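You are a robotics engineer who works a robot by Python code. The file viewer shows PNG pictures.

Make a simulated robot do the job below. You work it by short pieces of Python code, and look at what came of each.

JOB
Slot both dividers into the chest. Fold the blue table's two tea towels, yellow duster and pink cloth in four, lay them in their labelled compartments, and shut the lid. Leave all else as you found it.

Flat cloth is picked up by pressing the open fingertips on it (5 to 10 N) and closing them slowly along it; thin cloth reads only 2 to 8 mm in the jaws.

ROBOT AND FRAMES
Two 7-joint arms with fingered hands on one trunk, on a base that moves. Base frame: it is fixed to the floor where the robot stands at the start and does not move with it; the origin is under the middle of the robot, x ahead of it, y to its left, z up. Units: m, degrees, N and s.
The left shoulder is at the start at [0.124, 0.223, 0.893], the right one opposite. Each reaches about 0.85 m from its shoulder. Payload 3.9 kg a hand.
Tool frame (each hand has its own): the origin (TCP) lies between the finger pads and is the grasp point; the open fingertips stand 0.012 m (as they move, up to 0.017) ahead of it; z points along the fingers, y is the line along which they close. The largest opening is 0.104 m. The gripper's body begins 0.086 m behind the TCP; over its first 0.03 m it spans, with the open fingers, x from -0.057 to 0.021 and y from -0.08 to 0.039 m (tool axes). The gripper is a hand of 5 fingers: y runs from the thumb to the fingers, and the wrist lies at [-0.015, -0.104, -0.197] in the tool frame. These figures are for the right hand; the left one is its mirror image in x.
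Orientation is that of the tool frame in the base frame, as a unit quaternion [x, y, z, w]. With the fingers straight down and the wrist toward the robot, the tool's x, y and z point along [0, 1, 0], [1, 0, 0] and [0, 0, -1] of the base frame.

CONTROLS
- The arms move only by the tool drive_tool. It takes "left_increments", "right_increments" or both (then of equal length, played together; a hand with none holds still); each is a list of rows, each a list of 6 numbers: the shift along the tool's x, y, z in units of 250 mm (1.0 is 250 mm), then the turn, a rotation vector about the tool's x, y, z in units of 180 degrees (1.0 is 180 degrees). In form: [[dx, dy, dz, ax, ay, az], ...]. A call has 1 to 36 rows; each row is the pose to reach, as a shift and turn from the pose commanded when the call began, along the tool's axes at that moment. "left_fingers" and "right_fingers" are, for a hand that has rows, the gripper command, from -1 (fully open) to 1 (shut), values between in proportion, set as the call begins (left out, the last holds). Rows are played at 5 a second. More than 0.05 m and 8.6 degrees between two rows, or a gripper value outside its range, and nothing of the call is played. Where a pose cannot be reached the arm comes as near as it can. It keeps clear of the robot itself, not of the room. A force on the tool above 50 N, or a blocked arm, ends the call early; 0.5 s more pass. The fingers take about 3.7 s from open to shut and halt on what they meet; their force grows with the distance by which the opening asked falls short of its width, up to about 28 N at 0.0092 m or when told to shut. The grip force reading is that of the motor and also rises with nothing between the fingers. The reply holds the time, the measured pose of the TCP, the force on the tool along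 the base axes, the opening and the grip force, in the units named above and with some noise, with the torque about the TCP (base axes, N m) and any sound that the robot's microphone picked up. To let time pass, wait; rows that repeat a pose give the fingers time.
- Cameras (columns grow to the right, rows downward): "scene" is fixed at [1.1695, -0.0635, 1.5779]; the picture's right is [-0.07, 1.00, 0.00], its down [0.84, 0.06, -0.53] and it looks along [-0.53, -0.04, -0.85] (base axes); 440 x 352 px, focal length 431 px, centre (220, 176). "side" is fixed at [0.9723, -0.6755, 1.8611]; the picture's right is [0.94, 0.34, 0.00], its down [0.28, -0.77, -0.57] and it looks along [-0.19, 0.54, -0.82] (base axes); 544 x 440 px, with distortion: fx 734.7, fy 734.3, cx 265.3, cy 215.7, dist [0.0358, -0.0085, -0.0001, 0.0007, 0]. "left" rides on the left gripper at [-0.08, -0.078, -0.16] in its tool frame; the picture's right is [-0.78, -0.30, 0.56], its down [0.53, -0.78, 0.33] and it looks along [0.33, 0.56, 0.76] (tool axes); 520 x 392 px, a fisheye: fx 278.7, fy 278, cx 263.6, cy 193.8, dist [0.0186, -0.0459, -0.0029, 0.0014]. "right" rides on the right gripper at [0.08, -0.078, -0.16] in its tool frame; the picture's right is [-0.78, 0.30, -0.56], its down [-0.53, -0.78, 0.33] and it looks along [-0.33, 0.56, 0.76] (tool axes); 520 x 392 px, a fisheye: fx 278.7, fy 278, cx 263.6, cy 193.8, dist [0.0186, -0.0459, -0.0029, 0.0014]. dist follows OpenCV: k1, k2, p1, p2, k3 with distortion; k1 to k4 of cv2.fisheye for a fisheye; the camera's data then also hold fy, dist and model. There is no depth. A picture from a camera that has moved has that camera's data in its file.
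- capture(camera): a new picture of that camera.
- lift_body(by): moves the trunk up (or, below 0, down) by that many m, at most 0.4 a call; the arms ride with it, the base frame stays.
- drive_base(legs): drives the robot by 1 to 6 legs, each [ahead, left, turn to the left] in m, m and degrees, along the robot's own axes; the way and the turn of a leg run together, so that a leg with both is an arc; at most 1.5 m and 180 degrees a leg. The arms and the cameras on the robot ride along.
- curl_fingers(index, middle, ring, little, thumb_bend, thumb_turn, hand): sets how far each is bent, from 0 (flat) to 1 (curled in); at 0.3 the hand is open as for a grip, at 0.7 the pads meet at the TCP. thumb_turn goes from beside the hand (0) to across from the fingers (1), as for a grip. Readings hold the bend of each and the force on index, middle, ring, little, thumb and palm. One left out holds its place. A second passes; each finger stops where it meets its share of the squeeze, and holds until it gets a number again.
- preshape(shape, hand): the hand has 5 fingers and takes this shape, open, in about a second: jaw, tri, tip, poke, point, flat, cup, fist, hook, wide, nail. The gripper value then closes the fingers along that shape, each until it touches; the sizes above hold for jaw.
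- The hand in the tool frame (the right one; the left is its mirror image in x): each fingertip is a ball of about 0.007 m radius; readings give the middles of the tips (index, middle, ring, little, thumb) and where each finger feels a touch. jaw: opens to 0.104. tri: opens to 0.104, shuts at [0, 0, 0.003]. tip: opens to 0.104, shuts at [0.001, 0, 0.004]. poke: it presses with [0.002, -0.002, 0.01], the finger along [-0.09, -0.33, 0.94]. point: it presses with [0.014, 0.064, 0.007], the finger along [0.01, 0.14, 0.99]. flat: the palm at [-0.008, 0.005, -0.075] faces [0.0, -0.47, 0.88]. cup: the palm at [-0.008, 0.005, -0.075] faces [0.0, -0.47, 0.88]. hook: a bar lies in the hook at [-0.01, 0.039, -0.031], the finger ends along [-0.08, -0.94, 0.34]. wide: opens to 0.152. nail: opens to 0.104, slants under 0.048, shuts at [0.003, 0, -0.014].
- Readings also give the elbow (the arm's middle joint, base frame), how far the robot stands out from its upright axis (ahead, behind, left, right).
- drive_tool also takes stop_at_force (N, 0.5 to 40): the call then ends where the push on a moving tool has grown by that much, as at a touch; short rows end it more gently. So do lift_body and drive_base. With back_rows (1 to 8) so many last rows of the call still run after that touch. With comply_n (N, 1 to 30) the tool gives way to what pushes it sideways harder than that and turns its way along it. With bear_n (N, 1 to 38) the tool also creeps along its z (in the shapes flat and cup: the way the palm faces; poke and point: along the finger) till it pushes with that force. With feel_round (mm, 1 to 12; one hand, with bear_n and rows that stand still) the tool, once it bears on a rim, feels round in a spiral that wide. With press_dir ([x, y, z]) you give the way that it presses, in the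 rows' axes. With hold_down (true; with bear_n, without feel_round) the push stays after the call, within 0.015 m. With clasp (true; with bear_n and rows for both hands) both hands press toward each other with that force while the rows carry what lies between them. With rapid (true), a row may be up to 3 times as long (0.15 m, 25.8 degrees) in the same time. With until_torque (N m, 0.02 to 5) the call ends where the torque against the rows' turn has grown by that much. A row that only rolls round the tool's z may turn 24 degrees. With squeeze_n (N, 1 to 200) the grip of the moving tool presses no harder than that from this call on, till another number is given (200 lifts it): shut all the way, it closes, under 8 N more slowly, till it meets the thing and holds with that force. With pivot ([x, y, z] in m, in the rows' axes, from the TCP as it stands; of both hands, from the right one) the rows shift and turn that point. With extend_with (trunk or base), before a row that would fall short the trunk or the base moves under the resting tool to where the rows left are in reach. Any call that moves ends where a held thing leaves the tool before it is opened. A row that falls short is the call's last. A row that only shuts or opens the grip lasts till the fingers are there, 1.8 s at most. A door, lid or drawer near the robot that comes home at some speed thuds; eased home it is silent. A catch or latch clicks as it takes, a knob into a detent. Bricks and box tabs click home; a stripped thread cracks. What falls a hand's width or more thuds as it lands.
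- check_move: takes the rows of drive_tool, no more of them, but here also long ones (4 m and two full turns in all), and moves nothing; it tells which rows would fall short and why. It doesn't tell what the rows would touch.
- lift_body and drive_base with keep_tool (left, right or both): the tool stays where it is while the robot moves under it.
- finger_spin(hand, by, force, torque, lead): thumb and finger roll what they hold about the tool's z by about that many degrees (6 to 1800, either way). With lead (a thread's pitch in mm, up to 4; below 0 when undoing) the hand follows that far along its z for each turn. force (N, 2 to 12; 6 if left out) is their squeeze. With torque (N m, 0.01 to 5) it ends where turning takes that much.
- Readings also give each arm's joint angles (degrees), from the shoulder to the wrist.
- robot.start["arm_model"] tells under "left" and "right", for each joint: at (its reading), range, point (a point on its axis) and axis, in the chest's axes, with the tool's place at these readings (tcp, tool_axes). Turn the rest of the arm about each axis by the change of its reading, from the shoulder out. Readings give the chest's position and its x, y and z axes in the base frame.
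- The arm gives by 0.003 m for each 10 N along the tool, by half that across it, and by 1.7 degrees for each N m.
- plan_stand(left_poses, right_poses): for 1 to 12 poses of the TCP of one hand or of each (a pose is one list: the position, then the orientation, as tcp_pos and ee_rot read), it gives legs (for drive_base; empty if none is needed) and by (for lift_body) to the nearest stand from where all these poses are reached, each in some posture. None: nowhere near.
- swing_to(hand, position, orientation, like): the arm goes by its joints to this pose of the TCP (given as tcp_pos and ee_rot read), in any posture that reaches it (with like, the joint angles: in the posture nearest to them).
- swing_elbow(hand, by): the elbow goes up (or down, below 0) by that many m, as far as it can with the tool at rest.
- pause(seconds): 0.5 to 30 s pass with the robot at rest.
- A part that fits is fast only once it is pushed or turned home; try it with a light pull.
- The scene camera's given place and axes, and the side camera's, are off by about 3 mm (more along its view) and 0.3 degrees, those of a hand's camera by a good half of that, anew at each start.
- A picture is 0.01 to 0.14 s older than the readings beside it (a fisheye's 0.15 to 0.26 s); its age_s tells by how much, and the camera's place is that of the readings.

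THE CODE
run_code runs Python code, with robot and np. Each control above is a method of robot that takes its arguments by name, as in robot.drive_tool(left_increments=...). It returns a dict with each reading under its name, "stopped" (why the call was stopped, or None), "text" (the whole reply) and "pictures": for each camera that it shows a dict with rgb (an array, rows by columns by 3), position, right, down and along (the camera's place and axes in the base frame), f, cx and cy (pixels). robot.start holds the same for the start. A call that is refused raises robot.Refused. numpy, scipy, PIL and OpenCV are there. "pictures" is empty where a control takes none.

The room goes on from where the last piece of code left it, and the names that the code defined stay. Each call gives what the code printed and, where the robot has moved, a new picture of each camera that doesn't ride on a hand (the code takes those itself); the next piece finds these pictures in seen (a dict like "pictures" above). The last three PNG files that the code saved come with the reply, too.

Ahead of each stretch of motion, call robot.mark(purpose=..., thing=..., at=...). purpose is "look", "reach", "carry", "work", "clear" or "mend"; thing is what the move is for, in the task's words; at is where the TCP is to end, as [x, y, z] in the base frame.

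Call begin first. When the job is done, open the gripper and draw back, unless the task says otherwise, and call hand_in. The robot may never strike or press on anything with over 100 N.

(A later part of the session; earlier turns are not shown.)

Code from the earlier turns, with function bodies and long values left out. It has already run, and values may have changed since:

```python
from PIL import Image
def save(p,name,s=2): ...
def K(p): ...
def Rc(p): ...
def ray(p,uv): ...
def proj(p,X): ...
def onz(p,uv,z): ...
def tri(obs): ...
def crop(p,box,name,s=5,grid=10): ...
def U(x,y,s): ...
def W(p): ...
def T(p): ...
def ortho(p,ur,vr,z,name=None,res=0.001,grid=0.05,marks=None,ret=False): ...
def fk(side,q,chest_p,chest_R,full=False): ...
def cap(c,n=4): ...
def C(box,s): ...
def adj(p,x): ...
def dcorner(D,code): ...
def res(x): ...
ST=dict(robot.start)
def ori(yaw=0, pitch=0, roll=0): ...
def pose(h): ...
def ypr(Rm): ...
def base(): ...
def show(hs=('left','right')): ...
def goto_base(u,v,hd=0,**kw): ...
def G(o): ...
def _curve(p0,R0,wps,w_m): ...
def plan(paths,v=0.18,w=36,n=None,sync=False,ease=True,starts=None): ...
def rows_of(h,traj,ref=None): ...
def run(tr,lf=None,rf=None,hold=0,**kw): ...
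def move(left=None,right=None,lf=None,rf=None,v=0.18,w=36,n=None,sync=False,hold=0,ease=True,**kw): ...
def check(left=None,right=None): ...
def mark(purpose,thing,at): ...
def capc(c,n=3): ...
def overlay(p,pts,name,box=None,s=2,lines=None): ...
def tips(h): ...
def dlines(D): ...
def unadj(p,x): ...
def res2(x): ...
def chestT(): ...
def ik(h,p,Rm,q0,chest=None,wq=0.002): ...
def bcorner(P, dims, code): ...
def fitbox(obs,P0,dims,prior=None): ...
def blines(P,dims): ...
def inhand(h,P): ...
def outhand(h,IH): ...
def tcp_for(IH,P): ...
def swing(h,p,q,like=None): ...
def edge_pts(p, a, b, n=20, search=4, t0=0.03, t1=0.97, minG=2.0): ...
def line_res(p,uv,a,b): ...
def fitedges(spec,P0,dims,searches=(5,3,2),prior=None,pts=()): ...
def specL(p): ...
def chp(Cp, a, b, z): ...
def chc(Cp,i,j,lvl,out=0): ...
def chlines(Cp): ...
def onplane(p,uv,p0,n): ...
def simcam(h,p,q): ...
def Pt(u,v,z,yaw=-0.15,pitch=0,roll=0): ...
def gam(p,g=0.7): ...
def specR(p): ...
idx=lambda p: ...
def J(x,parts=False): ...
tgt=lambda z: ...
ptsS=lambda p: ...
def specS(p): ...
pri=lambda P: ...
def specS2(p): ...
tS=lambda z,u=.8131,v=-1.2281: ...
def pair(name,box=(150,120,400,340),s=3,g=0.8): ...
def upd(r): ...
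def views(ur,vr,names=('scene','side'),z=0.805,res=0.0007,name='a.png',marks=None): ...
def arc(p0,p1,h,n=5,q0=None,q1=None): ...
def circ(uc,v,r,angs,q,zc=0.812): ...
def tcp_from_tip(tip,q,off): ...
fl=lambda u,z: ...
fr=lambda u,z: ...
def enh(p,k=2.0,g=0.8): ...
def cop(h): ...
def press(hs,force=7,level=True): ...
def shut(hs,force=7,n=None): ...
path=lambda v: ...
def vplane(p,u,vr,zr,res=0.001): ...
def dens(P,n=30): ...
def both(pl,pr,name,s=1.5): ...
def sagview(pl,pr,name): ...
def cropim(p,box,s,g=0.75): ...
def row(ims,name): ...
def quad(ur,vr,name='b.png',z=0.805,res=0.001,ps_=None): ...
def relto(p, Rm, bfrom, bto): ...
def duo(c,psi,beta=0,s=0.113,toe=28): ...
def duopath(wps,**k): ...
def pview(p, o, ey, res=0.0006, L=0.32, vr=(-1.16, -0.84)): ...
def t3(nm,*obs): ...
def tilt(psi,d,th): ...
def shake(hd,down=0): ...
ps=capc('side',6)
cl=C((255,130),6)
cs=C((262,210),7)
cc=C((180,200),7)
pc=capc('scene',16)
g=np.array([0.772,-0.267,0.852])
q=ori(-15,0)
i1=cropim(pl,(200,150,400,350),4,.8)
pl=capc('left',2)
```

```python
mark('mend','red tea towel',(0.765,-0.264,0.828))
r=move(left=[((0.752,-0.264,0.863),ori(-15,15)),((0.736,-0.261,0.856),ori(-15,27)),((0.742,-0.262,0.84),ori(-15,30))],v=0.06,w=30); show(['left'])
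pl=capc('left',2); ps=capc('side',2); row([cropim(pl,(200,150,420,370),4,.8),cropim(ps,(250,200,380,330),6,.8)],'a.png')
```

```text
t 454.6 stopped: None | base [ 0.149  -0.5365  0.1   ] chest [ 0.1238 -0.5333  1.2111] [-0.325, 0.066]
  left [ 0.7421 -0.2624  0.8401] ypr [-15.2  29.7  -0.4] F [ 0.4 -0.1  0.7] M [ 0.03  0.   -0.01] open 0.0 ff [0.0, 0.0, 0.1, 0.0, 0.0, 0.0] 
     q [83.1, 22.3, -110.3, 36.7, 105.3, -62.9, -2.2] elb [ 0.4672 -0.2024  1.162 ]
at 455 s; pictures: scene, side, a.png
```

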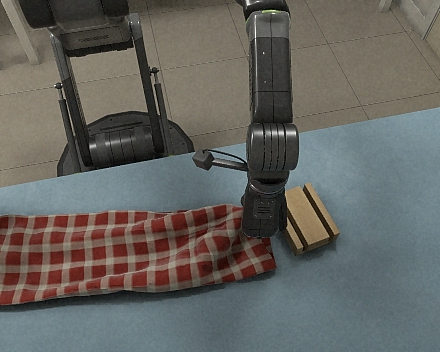

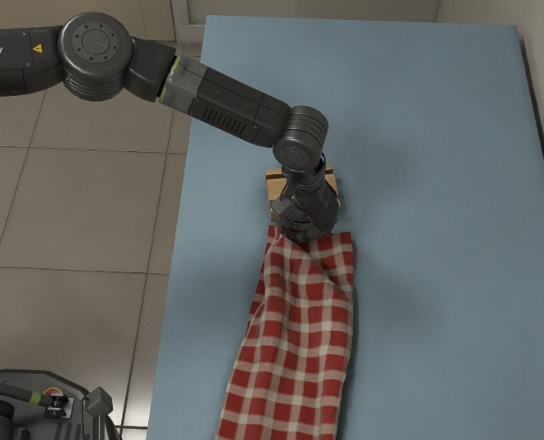

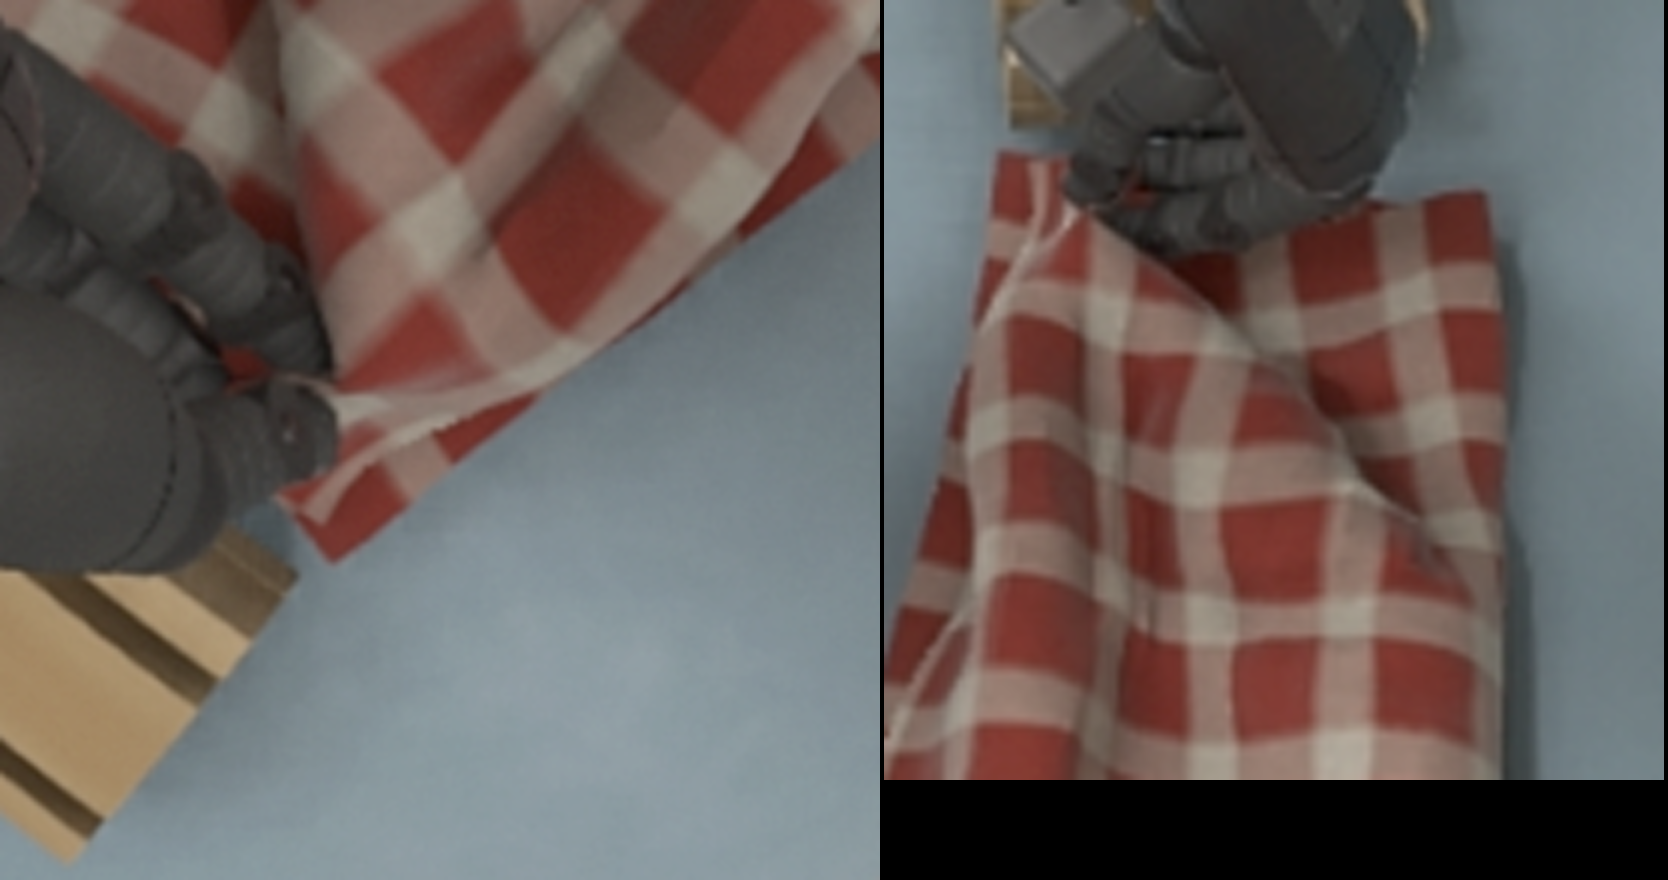

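```python
mark('mend','red tea towel',(0.752,-0.264,0.828))
r=move(left=[((0.753,-0.264,0.827),ori(-15,25))],n=2)
mark('clear','red tea towel',(0.73,-0.33,0.93))
r=move(left=[((0.753,-0.264,0.83),ori(-15,23))],n=4,lf=G(0.03))
r=move(left=[((0.758,-0.264,0.87),ori(-15,15)),((0.73,-0.32,0.93),ori(-5,0))],v=0.12,lf=G(0.05)); show(['left'])
ps=capc('side',3); pl=capc('left',2); pr=capc('right',2); pc=capc('scene',2)
both(pl,pr,'a.png'); quad((0.58,0.95),(-0.87,-0.2),z=0.81)
```

```text
t 458.9 stopped: None | base [ 0.149  -0.5365  0.1   ] chest [ 0.1233 -0.5331  1.2107] [-0.325, 0.066]
  left [ 0.7287 -0.321   0.9304] ypr [-5.  -0.4  0.2] F [-0.1 -0.2  0. ] M [ 0.02 -0.01  0.02] open 0.0492 ff [0.1, 0.1, 0.0, 0.0, 0.0, 0.0] 
     q [102.1, 40.5, -121.7, 91.5, 61.2, -42.3, 64.6] elb [ 0.4181 -0.11    1.25  ]
at 459 s; pictures: scene, side, a.png, b.png
```

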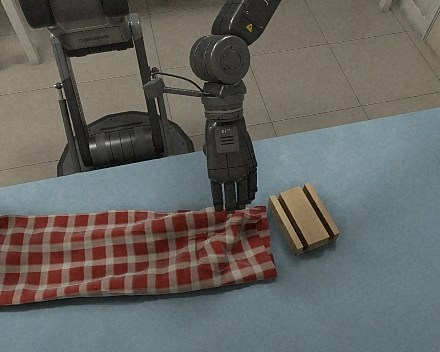

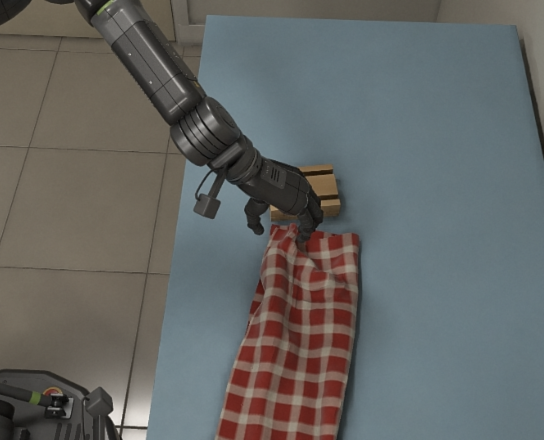

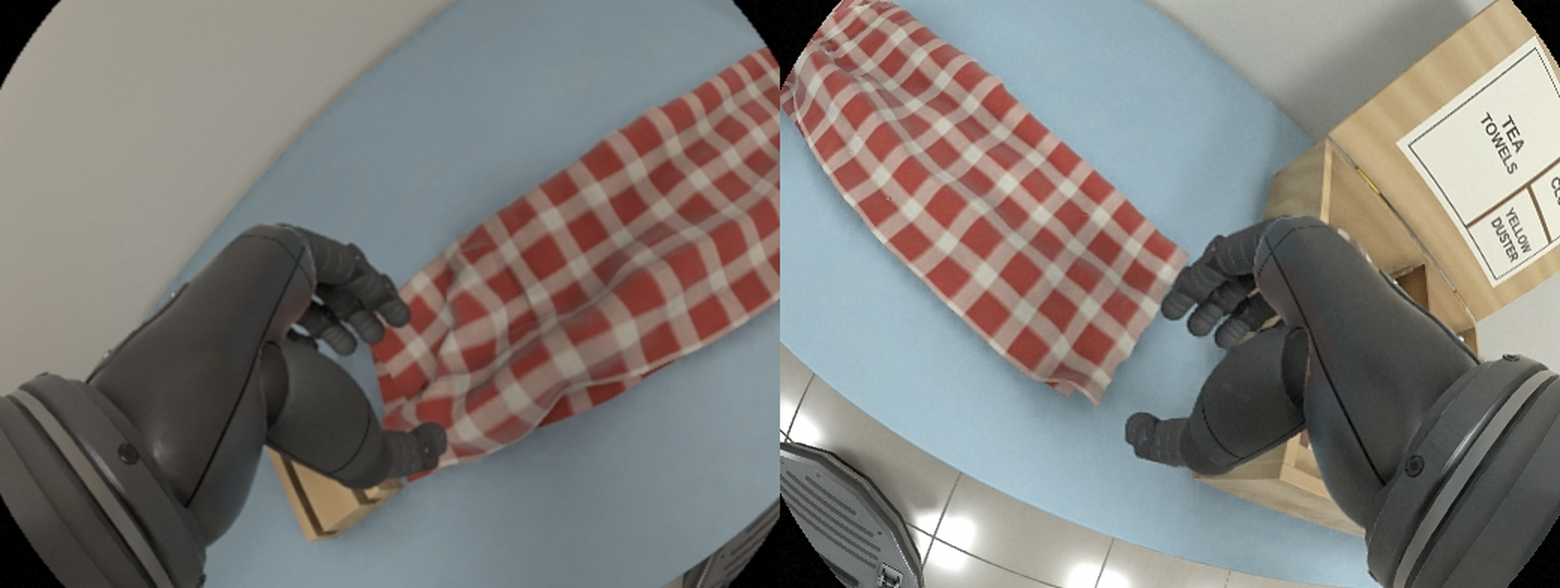

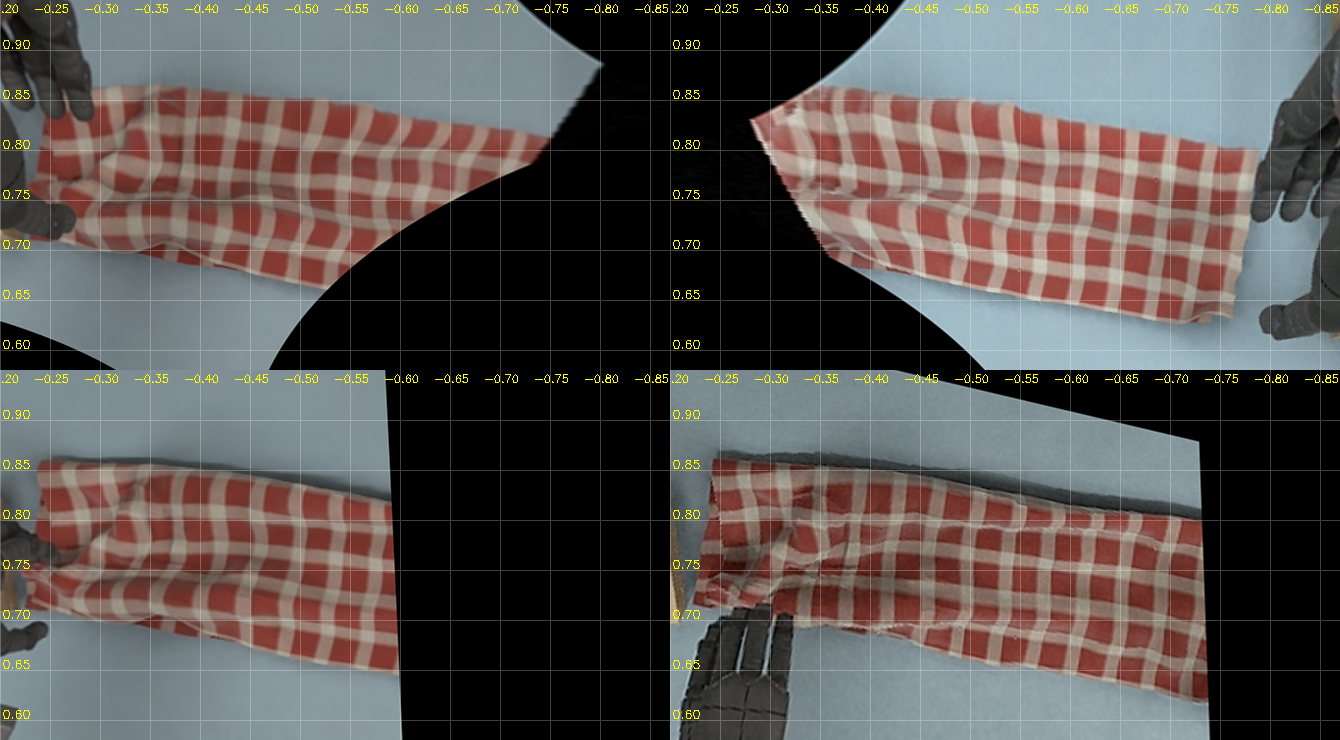

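```python
e=np.array([0.994,-0.11,0]); Hm=np.array([0.668,-0.490,0.821])
gl=Hm+0.025*e; gr=Hm+0.143*e; psi=83.7
ql=ori(psi-28,-0.3); qr=ori(psi+28,-0.3)
B2=(0.295,-0.70,27); b=base()
up=np.array([0,0,0.085])
L=[relto(gl-0.016*e+up,ori(psi-28,4),B2,b)]; Rr=[relto(gr+up,qr,B2,b)]
r=check(L,Rr)
if 'every row' in r['text']:
    mark('reach','red tea towel',gr)
    r=move(L,Rr,v=0.18,w=40,sync=True,lf=G(0.057),rf=G(0.05)); show()
    if ST['stopped'] is None:
        r=goto_base(*B2); show()
    ps=capc('side',3); pl=capc('left',2); pr=capc('right',2); pc=capc('scene',2)
    both(pl,pr,'a.png'); row([ortho(gam(p,.8),(0.62,0.88),(-0.62,-0.38),0.805,None,res=0.0004,grid=0.02) for p in (pl,pr)],'b.png')
```

```text
every row is in reach
left fingertips at the last pose, as now bent (base frame): [[0.737, -0.31, 0.9], [0.725, -0.298, 0.9], [0.714, -0.287, 0.904], [0.706, -0.274, 0.915], [0.688, -0.352, 0.905]]
right fingertips at the last pose, as now bent (base frame): [[0.827, -0.337, 0.901], [0.844, -0.334, 0.901], [0.86, -0.331, 0.905], [0.875, -0.324, 0.917], [0.846, -0.4, 0.902]]
t 462.0 stopped: None | base [ 0.149  -0.5365  0.1   ] chest [ 0.1238 -0.5336  1.2121] [-0.325, 0.066]
  left [ 0.584  -0.5221  0.9055] ypr [28.7  4.   0.4] F [0.2 0.4 0.8] M [-0.07  0.06 -0.02] open 0.0564 ff [0.0, 0.1, 0.0, 0.0, 0.0, 0.0] 
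     q [94.7, 9.8, -112.6, 102.6, 61.0, -86.9, 127.2] elb [ 0.4867 -0.2722  1.226 ]
  right [ 0.6958 -0.5971  0.9047] ypr [85.  -0.3  0.3] F [-0.  -0.4  0.1] M [0.03 0.   0.  ] open 0.0492 ff [0.0, 0.0, 0.1, 0.1, 0.1, 0.0] 
     q [78.9, 25.8, -88.8, 65.3, 112.4, -57.6, -56.0] elb [ 0.4589 -0.8796  1.149 ]
t 464.3 stopped: None | base [ 0.2927 -0.6965 26.4   ] chest [ 0.272  -0.7076  1.2121] [-0.326, 0.065]
  left [ 0.6793 -0.4939  0.9054] ypr [55.   4.   0.3] F [0.2 0.1 0.5] M [-0.04  0.05  0.01] open 0.0564 ff [0.0, 0.0, 0.0, 0.0, 0.0, 0.1] 
     q [94.7, 9.7, -112.5, 102.6, 61.0, -86.9, 127.3] elb [ 0.4817 -0.3124  1.2251]
  right [ 0.8123 -0.5107  0.9048] ypr [111.2  -0.3   0.2] F [-0.5 -0.2 -0.1] M [ 0.02 -0.07 -0.02] open 0.0492 ff [0.0, 0.1, 0.0, 0.0, 0.0, 0.0] 
     q [78.9, 25.8, -88.8, 65.5, 112.3, -57.5, -55.7] elb [ 0.7253 -0.8701  1.149 ]
at 464 s; pictures: scene, side, a.png, b.png
```

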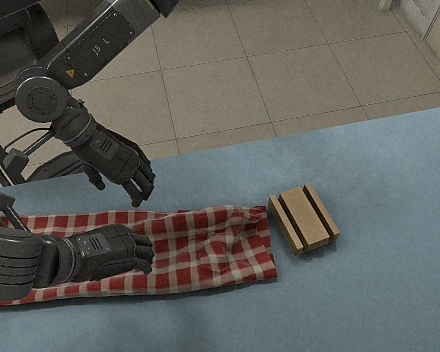

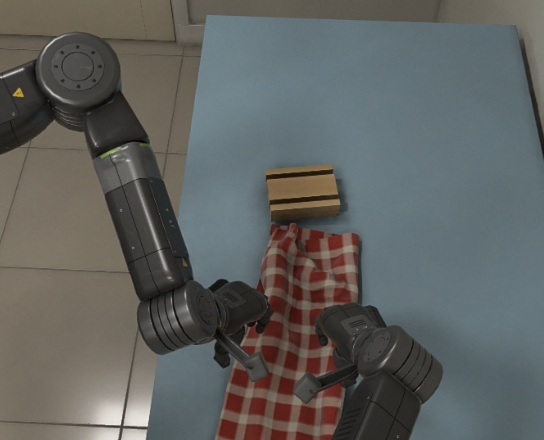

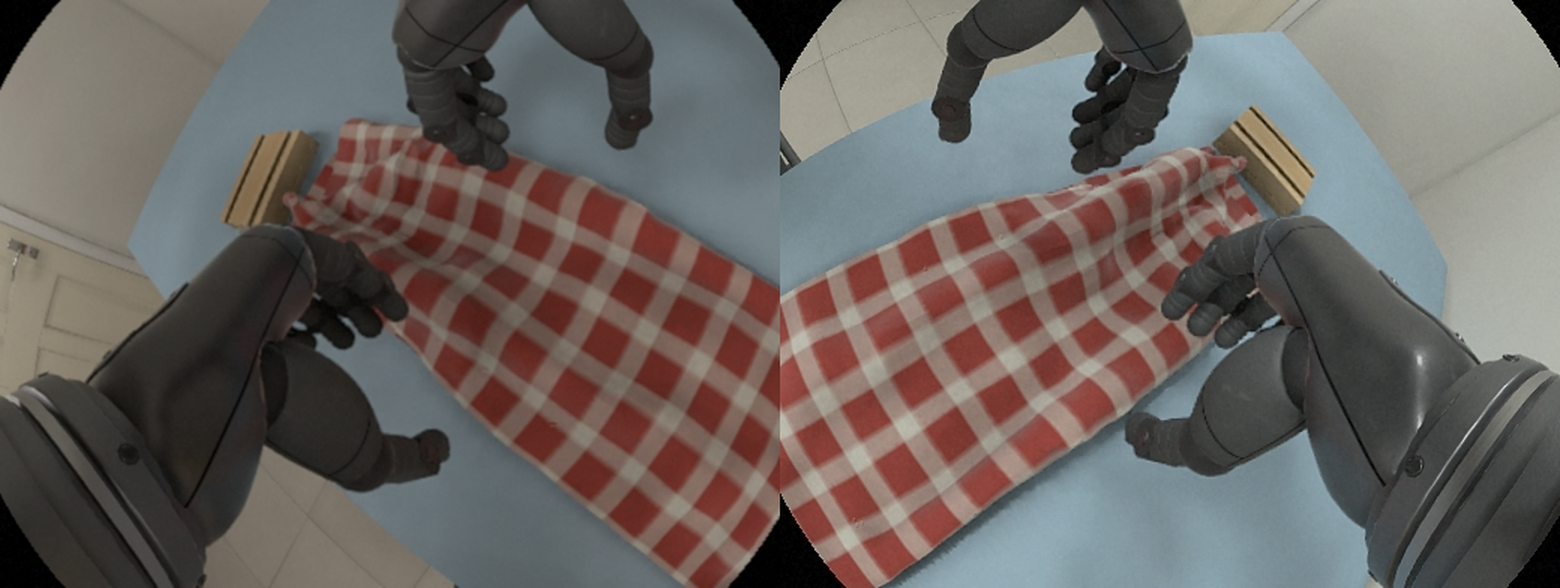

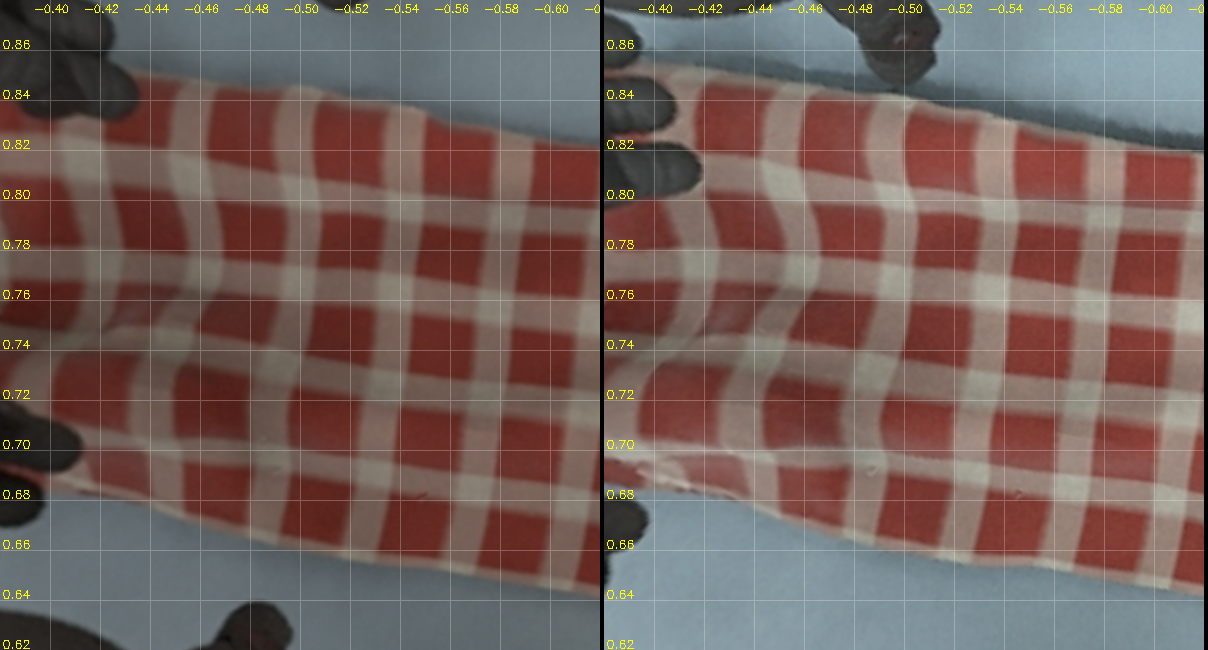

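```python
gl=np.array([0.692,-0.493,0.821]); gr=gl+0.119*e
mark('reach','red tea towel',gr)
r=move([(gl-0.022*e-[0,0,0.0035],ori(psi-28,4))],[(gr-[0,0,0.005],qr)],v=0.12,sync=True); show()
mark('work','red tea towel',gr-[0,0,0.008])
r=upd(robot.drive_tool(left_increments=[[0]*6]*3,right_increments=[[0]*6]*3,bear_n=3)); show()
dl=pose('left')[1].T@(0.022*e)/0.25
r=upd(robot.drive_tool(left_increments=[[*(dl*t),0,0,0] for t in np.linspace(0,1,5)[1:]],right_increments=[[0]*6]*4,bear_n=3)); show()
pl=capc('left',3); pr=capc('right',3); row([cropim(pl,(220,170,420,370),4,.8),cropim(pr,(60,30,300,200),4,.8)],'a.png'); print(tips('left'))
```

```text
t 465.9 stopped: None | base [ 0.2927 -0.6965 26.4   ] chest [ 0.2717 -0.7073  1.2122] [-0.326, 0.065]
  left [ 0.6703 -0.4907  0.8173] ypr [55.6  4.  -0.2] F [0.4 0.1 0.8] M [-0.03  0.07  0.01] open 0.0564 ff [0.0, 0.0, 0.1, 0.0, 0.0, 0.0] 
     q [83.0, 9.1, -116.2, 97.4, 49.7, -84.0, 130.1] elb [ 0.4793 -0.317   1.158 ]
  right [ 0.8095 -0.5061  0.8156] ypr [111.8  -0.1  -0. ] F [ 0.  -0.3  0.3] M [ 0.01 -0.02 -0.02] open 0.0492 ff [0.1, 0.0, 0.0, 0.1, 0.0, 0.0] 
     q [69.9, 20.7, -88.0, 55.5, 111.0, -53.5, -64.9] elb [ 0.7092 -0.8474  1.1   ]
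t 466.8 stopped: None | base [ 0.2927 -0.6965 26.4   ] chest [ 0.2712 -0.7078  1.2121] [-0.326, 0.065]
  left [ 0.6705 -0.4905  0.8159] ypr [55.5  3.8 -0.2] F [ 0.2 -0.1  3.2] M [ 0.03 -0.01 -0.01] open 0.0561 ff [0.0, 0.1, 0.0, 0.0, 0.1, 0.1] 
     q [82.7, 9.2, -116.2, 97.2, 49.3, -84.0, 130.1] elb [ 0.4783 -0.3167  1.156 ]
  right [ 0.8104 -0.5062  0.8129] ypr [111.6  -0.1  -0. ] F [-0.2 -0.7  1.8] M [ 0.03 -0.04 -0.03] open 0.0492 ff [0.0, 0.0, 0.0, 0.1, 0.0, 0.0] 
     q [69.6, 20.3, -87.8, 54.5, 111.1, -53.6, -65.5] elb [ 0.7089 -0.8452  1.098 ]
t 468.4 stopped: None | base [ 0.2927 -0.6965 26.4   ] chest [ 0.2712 -0.7079  1.2121] [-0.326, 0.065]
  left [ 0.6921 -0.4933  0.8159] ypr [55.6  3.8 -0.1] F [-0.9 -0.   2.3] M [ 0.1  -0.06  0.02] open 0.0564 ff [0.0, 0.0, 0.0, 0.0, 0.0, 0.0] 
     q [82.2, 7.0, -115.0, 91.9, 50.3, -82.8, 126.9] elb [ 0.4846 -0.327   1.154 ]
  right [ 0.8105 -0.5058  0.8128] ypr [111.6  -0.1  -0. ] F [-0.5 -0.6  2.9] M [ 0.04 -0.05 -0.02] open 0.0501 ff [0.0, 0.0, 0.0, 0.0, 0.1, 0.0] 
     q [69.6, 20.3, -87.7, 54.5, 111.1, -53.6, -65.6] elb [ 0.7089 -0.8452  1.098 ]
[[ 0.7187 -0.4678  0.81  ]
 [ 0.7036 -0.4583  0.8099]
 [ 0.6903 -0.4487  0.8136]
 [ 0.678  -0.4373  0.8259]
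 [ 0.6713 -0.5227  0.8153]]
at 469 s; pictures: scene, side, a.png
```

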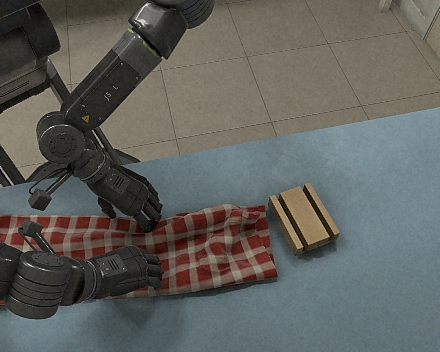

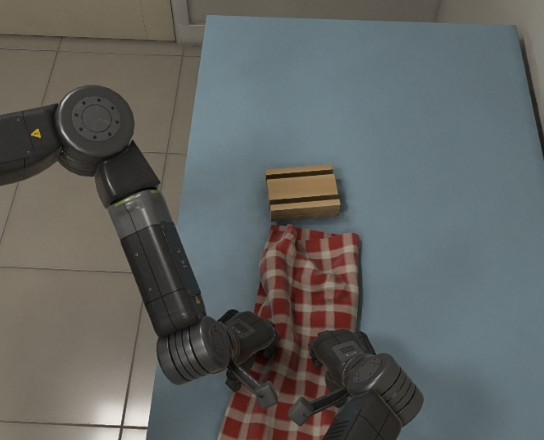

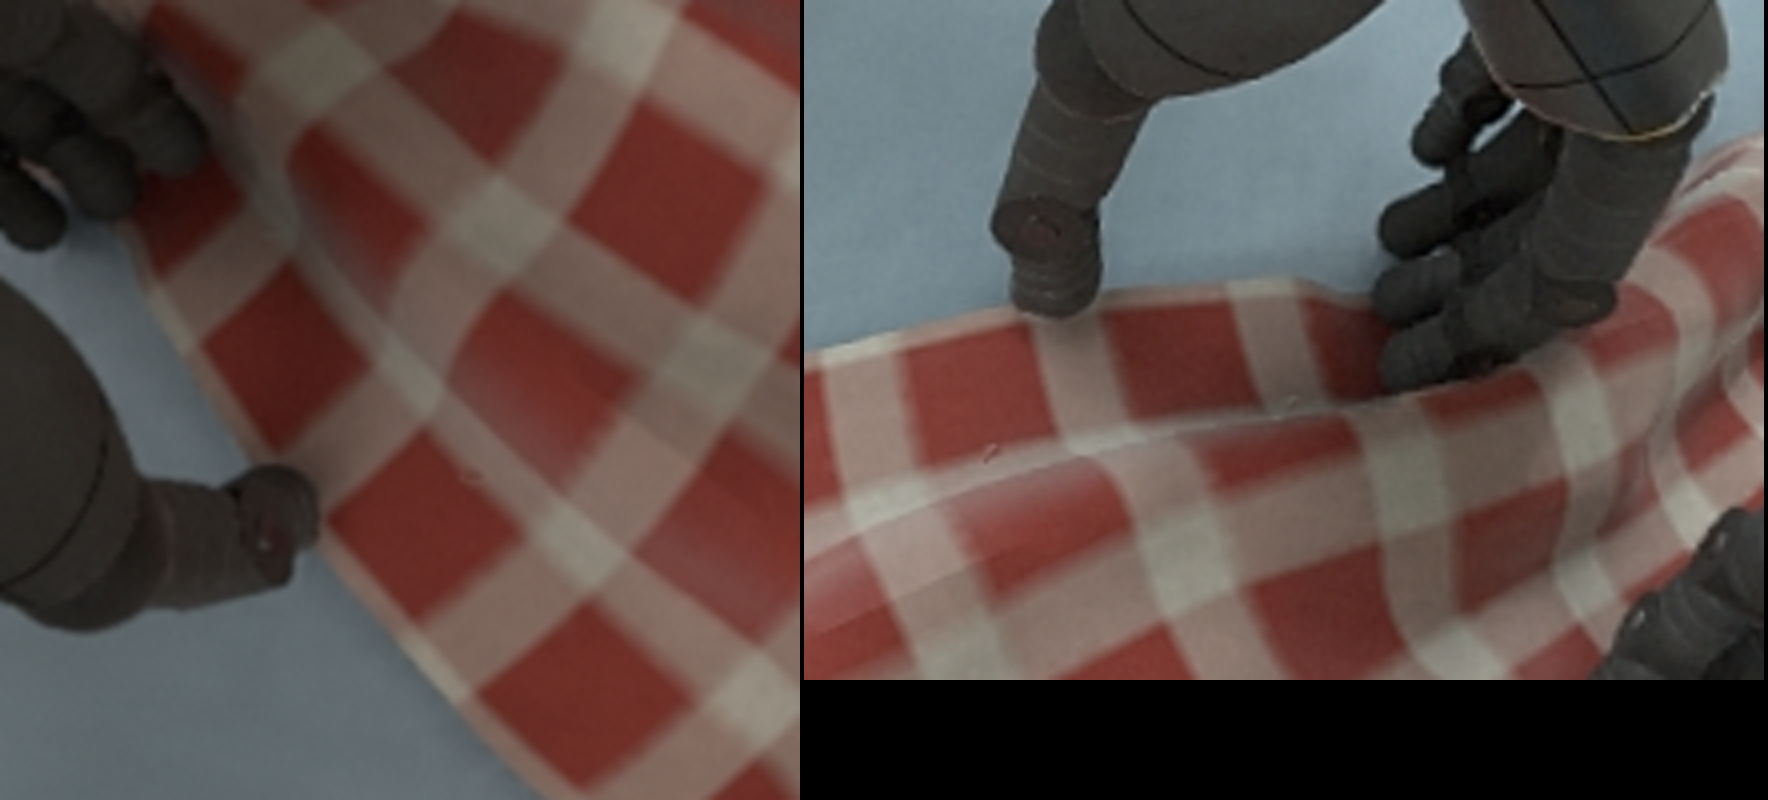

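```python
mark('work','red tea towel',gr-[0,0,0.008])
r=move(left=[(gl+0.002*e+[0,0,0.001],ori(psi-29,2)),(gl+0.0065*e-[0,0,0.004],ori(psi-29,0))],n=3)
r=press(['left','right'],8); show()
pl=capc('left',3); pr=capc('right',3); row([cropim(pl,(220,170,420,370),4,.8),cropim(pr,(60,30,300,330),3,.8)],'a.png'); print(tips('left'))
```

```text
press left F 8.2 cop 0.0174 z 0.8129 pitch -0.2 -> -0.38
  press right F 9.6 cop -0.019 z 0.813 pitch -0.1 -> 0.5
  press left F 7.6 cop -0.0067 z 0.813 pitch -0.5 -> 0.0
  press right F 8.0 cop 0.0299 z 0.8129 pitch -0.3 -> -0.81
t 473.3 stopped: None | base [ 0.2927 -0.6965 26.4   ] chest [ 0.2701 -0.7082  1.2121] [-0.326, 0.065]
  left [ 0.6995 -0.4936  0.813 ] ypr [54.7 -0.5 -0.2] F [0.6 0.6 7.4] M [0.02 0.04 0.01] open 0.0423 ff [0.0, 0.1, 0.0, 0.1, 0.1, 0.1] 
     q [81.6, 4.9, -116.5, 90.6, 46.7, -84.4, 128.4] elb [ 0.4896 -0.3379  1.15  ]
  right [ 0.8101 -0.5052  0.8129] ypr [111.7  -0.4  -0.2] F [-0.1 -0.3  7.7] M [-0.1  -0.05 -0.01] open 0.0495 ff [0.0, 0.0, 0.1, 0.0, 0.0, 0.1] 
     q [69.3, 20.2, -87.3, 54.1, 111.1, -53.6, -65.9] elb [ 0.7082 -0.8439  1.097 ]
[[ 0.7207 -0.4743  0.8099]
 [ 0.7058 -0.4647  0.8094]
 [ 0.6902 -0.4603  0.813 ]
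 [ 0.6781 -0.4494  0.8252]
 [ 0.6823 -0.5175  0.8091]]
at 473 s; pictures: scene, side, a.png
```

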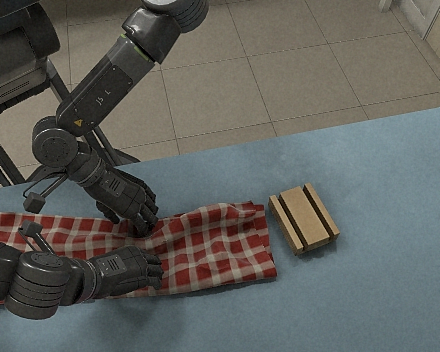

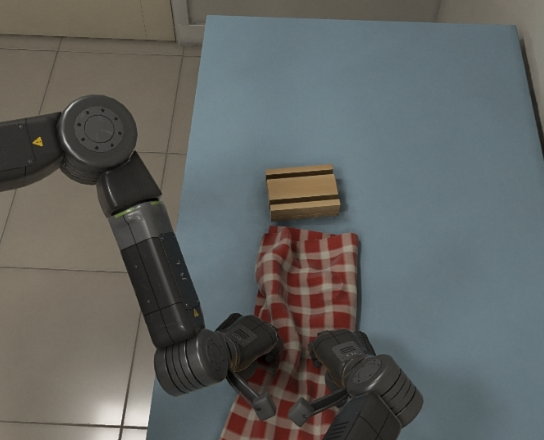

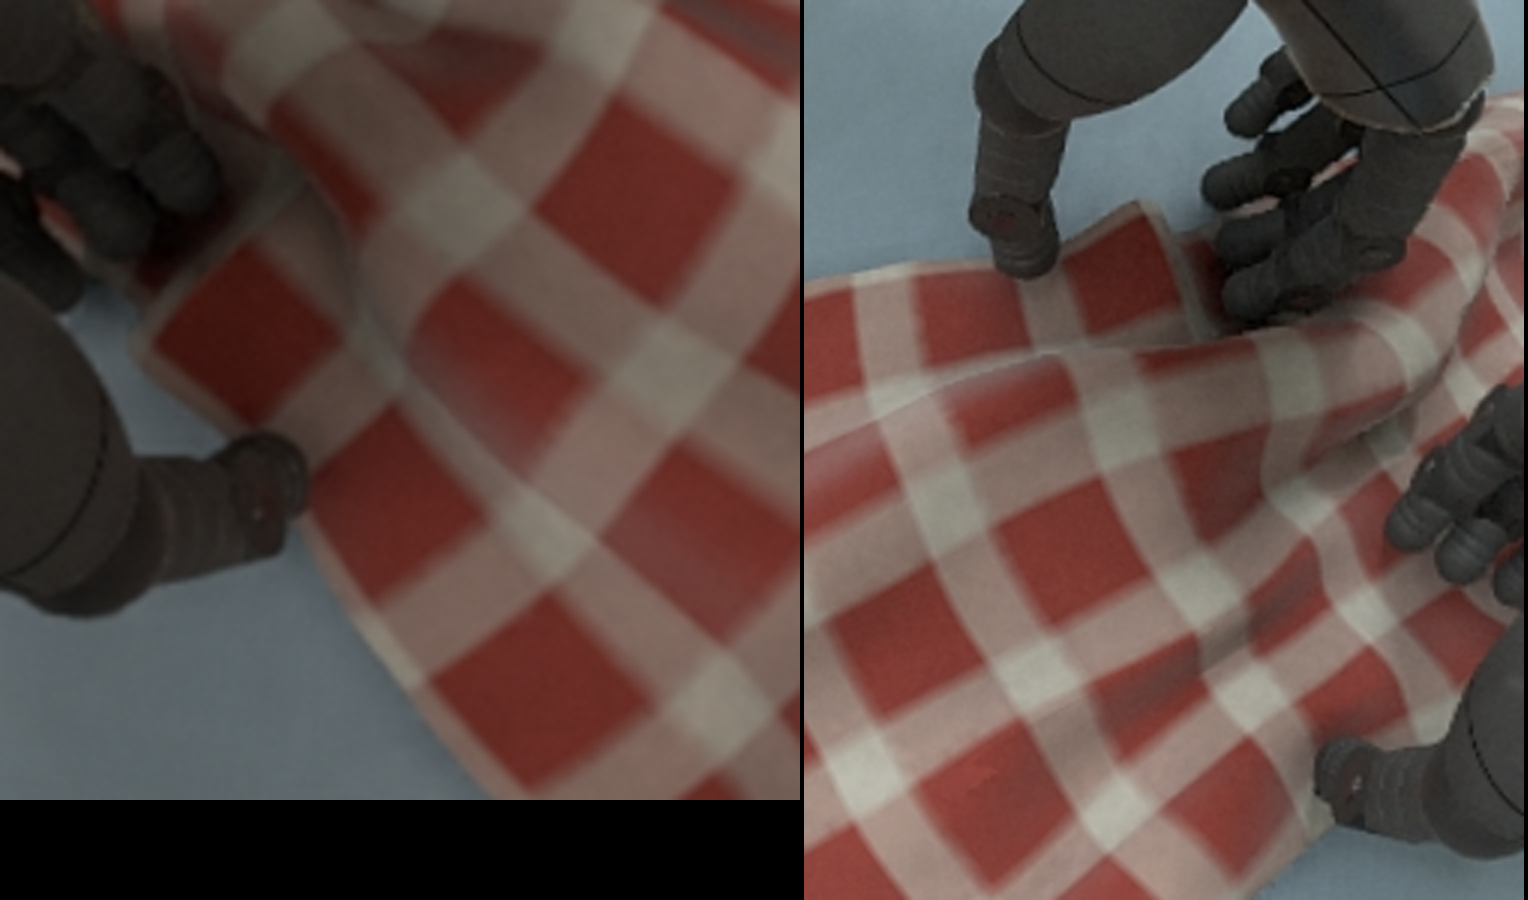

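```python
r=shut(['left','right'],8); show()
pl=capc('left',2); pr=capc('right',2); both(pl,pr,'a.png')
c0=(gl+gr)/2+[0,0,0.06]
mark('carry','red tea towel',gr+[0,0,0.06])
L,Rr=duopath([(c0-[0.003,0,0],psi,0)],s=0.122)
r=move(L,Rr,v=0.08,sync=True); show()
pl=capc('left',2); pr=capc('right',2); both(pl,pr,'b.png')
pc=capc('scene',3); row([cropim(pc,(0,140,300,320),5)],'c.png')
```

```text
t 477.5 stopped: None | base [ 0.2927 -0.6965 26.4   ] chest [ 0.2702 -0.7084  1.2121] [-0.326, 0.065]
  left [ 0.6992 -0.4932  0.8132] ypr [54.7 -0.5 -0.2] F [-0.2 -0.3  8.9] M [-0.01  0.    0.01] open 0.006 ff [0.0, 0.0, 0.0, 0.1, 0.0, 0.0] 
     q [81.5, 5.1, -116.4, 90.8, 46.6, -84.5, 128.3] elb [ 0.4896 -0.3379  1.149 ]
  right [ 0.8107 -0.5051  0.8136] ypr [111.6  -0.4  -0.2] F [ 1.5 -0.2  8.3] M [-0.02 -0.04  0.01] open 0.0 ff [0.0, 0.0, 0.0, 0.0, 0.0, 0.0] 
     q [69.3, 20.2, -87.2, 54.2, 111.0, -53.6, -65.8] elb [ 0.7079 -0.8449  1.097 ]
t 479.1 stopped: None | base [ 0.2927 -0.6965 26.4   ] chest [ 0.2716 -0.7076  1.2129] [-0.326, 0.065]
  left [ 0.6873 -0.4932  0.8775] ypr [55.6  0.4  0.3] F [ 0.8 -0.2  0.1] M [0.   0.01 0.  ] open 0.0027 ff [0.0, 0.1, 0.1, 0.0, 0.0, 0.0] 
     q [87.8, 8.2, -111.4, 99.3, 52.7, -90.7, 127.6] elb [ 0.4857 -0.32    1.187 ]
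  right [ 0.8081 -0.5068  0.8761] ypr [111.6  -0.3   0. ] F [-0.6 -0.1  0. ] M [ 0.03  0.02 -0.01] open 0.0 ff [0.0, 0.0, 0.0, 0.0, 0.0, 0.0] 
     q [74.6, 24.3, -86.2, 63.5, 109.1, -56.8, -57.5] elb [ 0.7198 -0.8642  1.128 ]
at 479 s; pictures: scene, side, a.png, b.png, c.png
```

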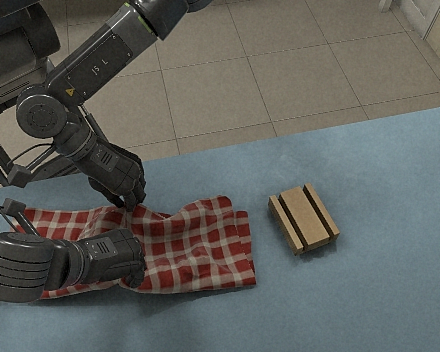

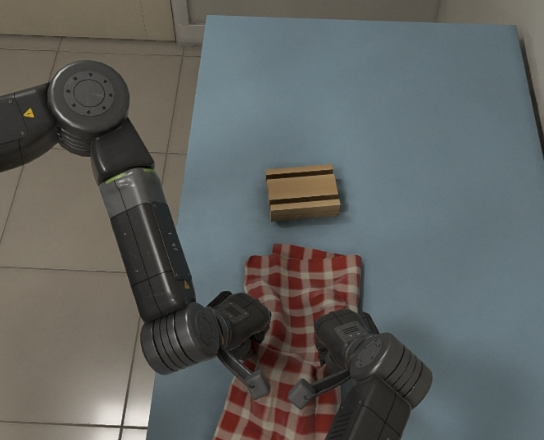

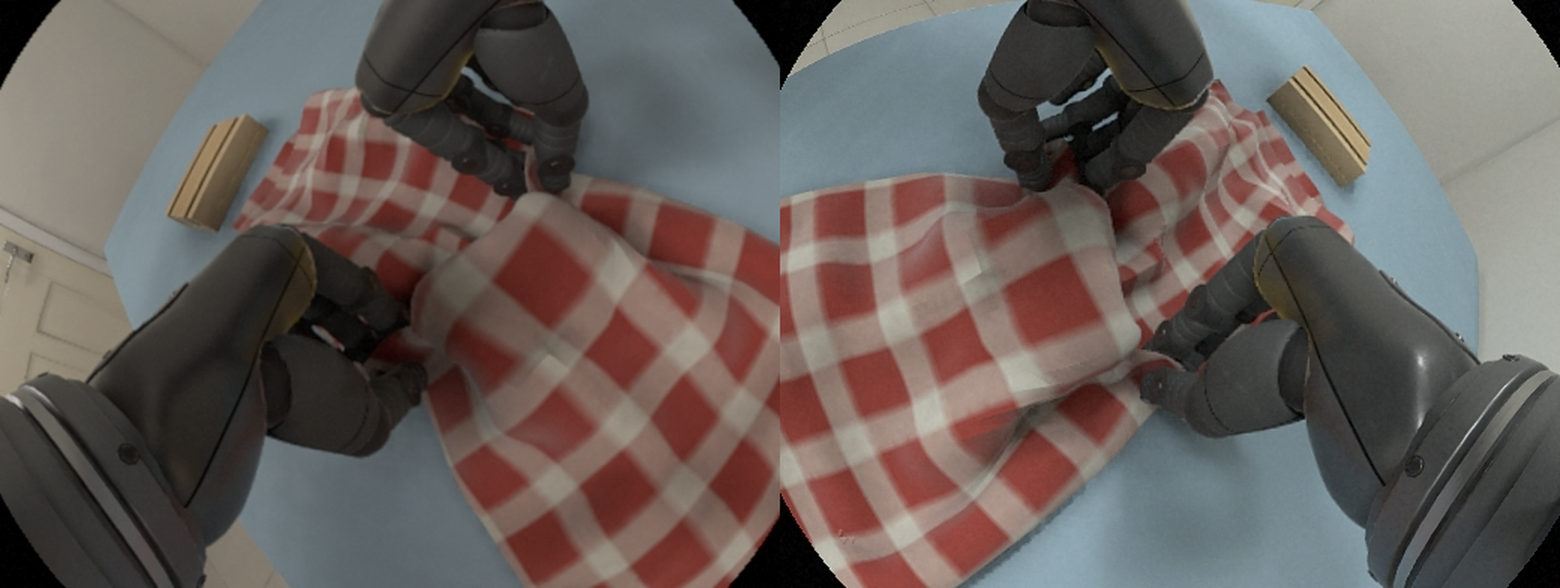

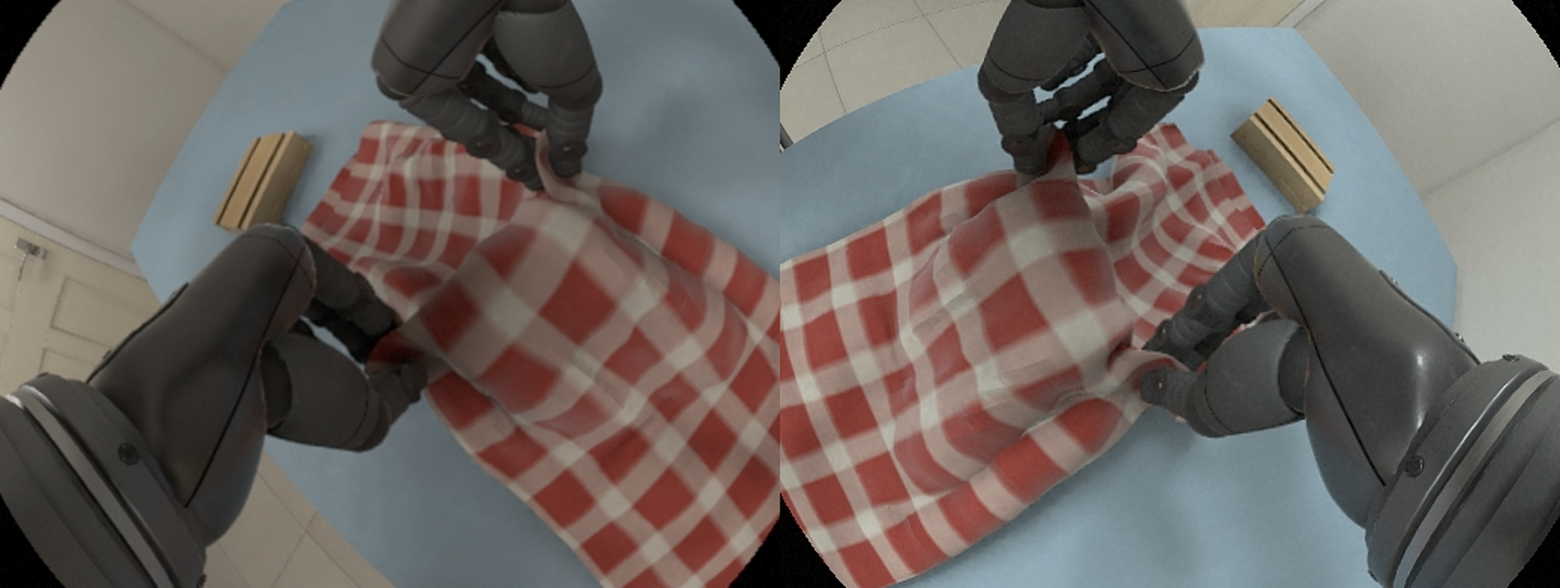

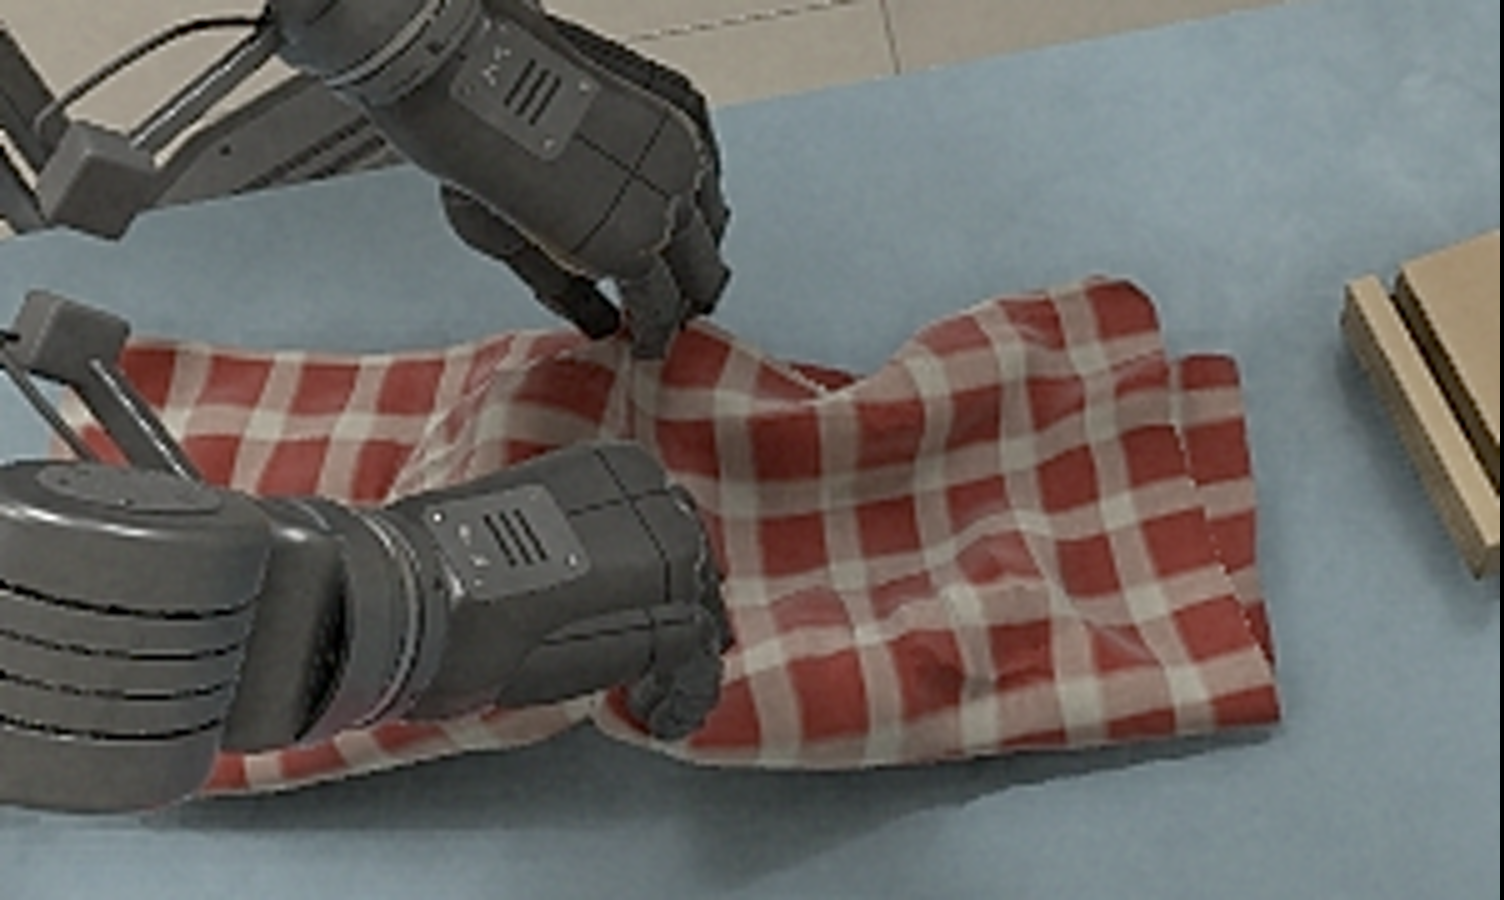

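```python
b=base(); a=np.radians(b[2]); cf=np.array([b[0]+0.42*np.cos(a),b[1]+0.42*np.sin(a),1.195])
c=(pose('left')[0]+pose('right')[0])/2
wps=[((c[0],c[1],0.96),psi-1,-2),((c[0]-0.005,c[1],1.06),psi-7,-10),(((c[0]+cf[0])/2+0.005,(c[1]+cf[1])/2,1.145),(psi+b[2])/2-2,-20),(cf,b[2],-27)]
L,Rr=duopath(wps,s=0.122)
r=check(L,Rr)
if 'every row' in r['text']:
    mark('carry','red tea towel',Rr[-1][0])
    r=move(L,Rr,v=0.13,w=30,sync=True,hold=2); show()
    pl=capc('left',2); pr=capc('right',2); both(pl,pr,'b.png')
    pc=capc('scene',3); ps=capc('side',3); row([cropim(pc,(0,0,260,260),3),cropim(ps,(130,170,370,440),3)],'c.png')
```

```text
every row is in reach
left fingertips at the last pose, as now bent (base frame): [[0.76, -0.246, 1.195], [0.749, -0.235, 1.196], [0.739, -0.222, 1.2], [0.732, -0.211, 1.216], [0.745, -0.251, 1.193]]
right fingertips at the last pose, as now bent (base frame): [[0.827, -0.33, 1.192], [0.841, -0.335, 1.194], [0.856, -0.345, 1.201], [0.866, -0.354, 1.216], [0.829, -0.344, 1.188]]
t 483.3 stopped: None | base [ 0.2927 -0.6965 26.4   ] chest [ 0.2701 -0.7076  1.2118] [-0.326, 0.065]
  left [ 0.6407 -0.4544  1.1951] ypr [ -4.3 -23.8  13.5] F [ 0.8 -1.5  0. ] M [0.03 0.1  0.06] open 0.0024 ff [0.0, 0.0, 0.1, 0.0, 0.0, 0.0] 
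     q [121.4, 41.9, -93.8, 133.8, 56.1, -72.3, 70.3] elb [ 0.3146 -0.2091  1.341 ]
  right [ 0.6965 -0.564   1.1959] ypr [ 57.4 -23.3 -13.4] F [-1.1 -0.5 -0.3] M [ 0.13 -0.08  0.06] open 0.0 ff [0.0, 0.1, 0.0, 0.1, 0.1, 0.0] 
     q [113.5, 41.6, -85.3, 133.1, 55.7, -77.1, 65.9] elb [ 0.7075 -0.966   1.312 ]
at 484 s; pictures: scene, side, b.png, c.png
```

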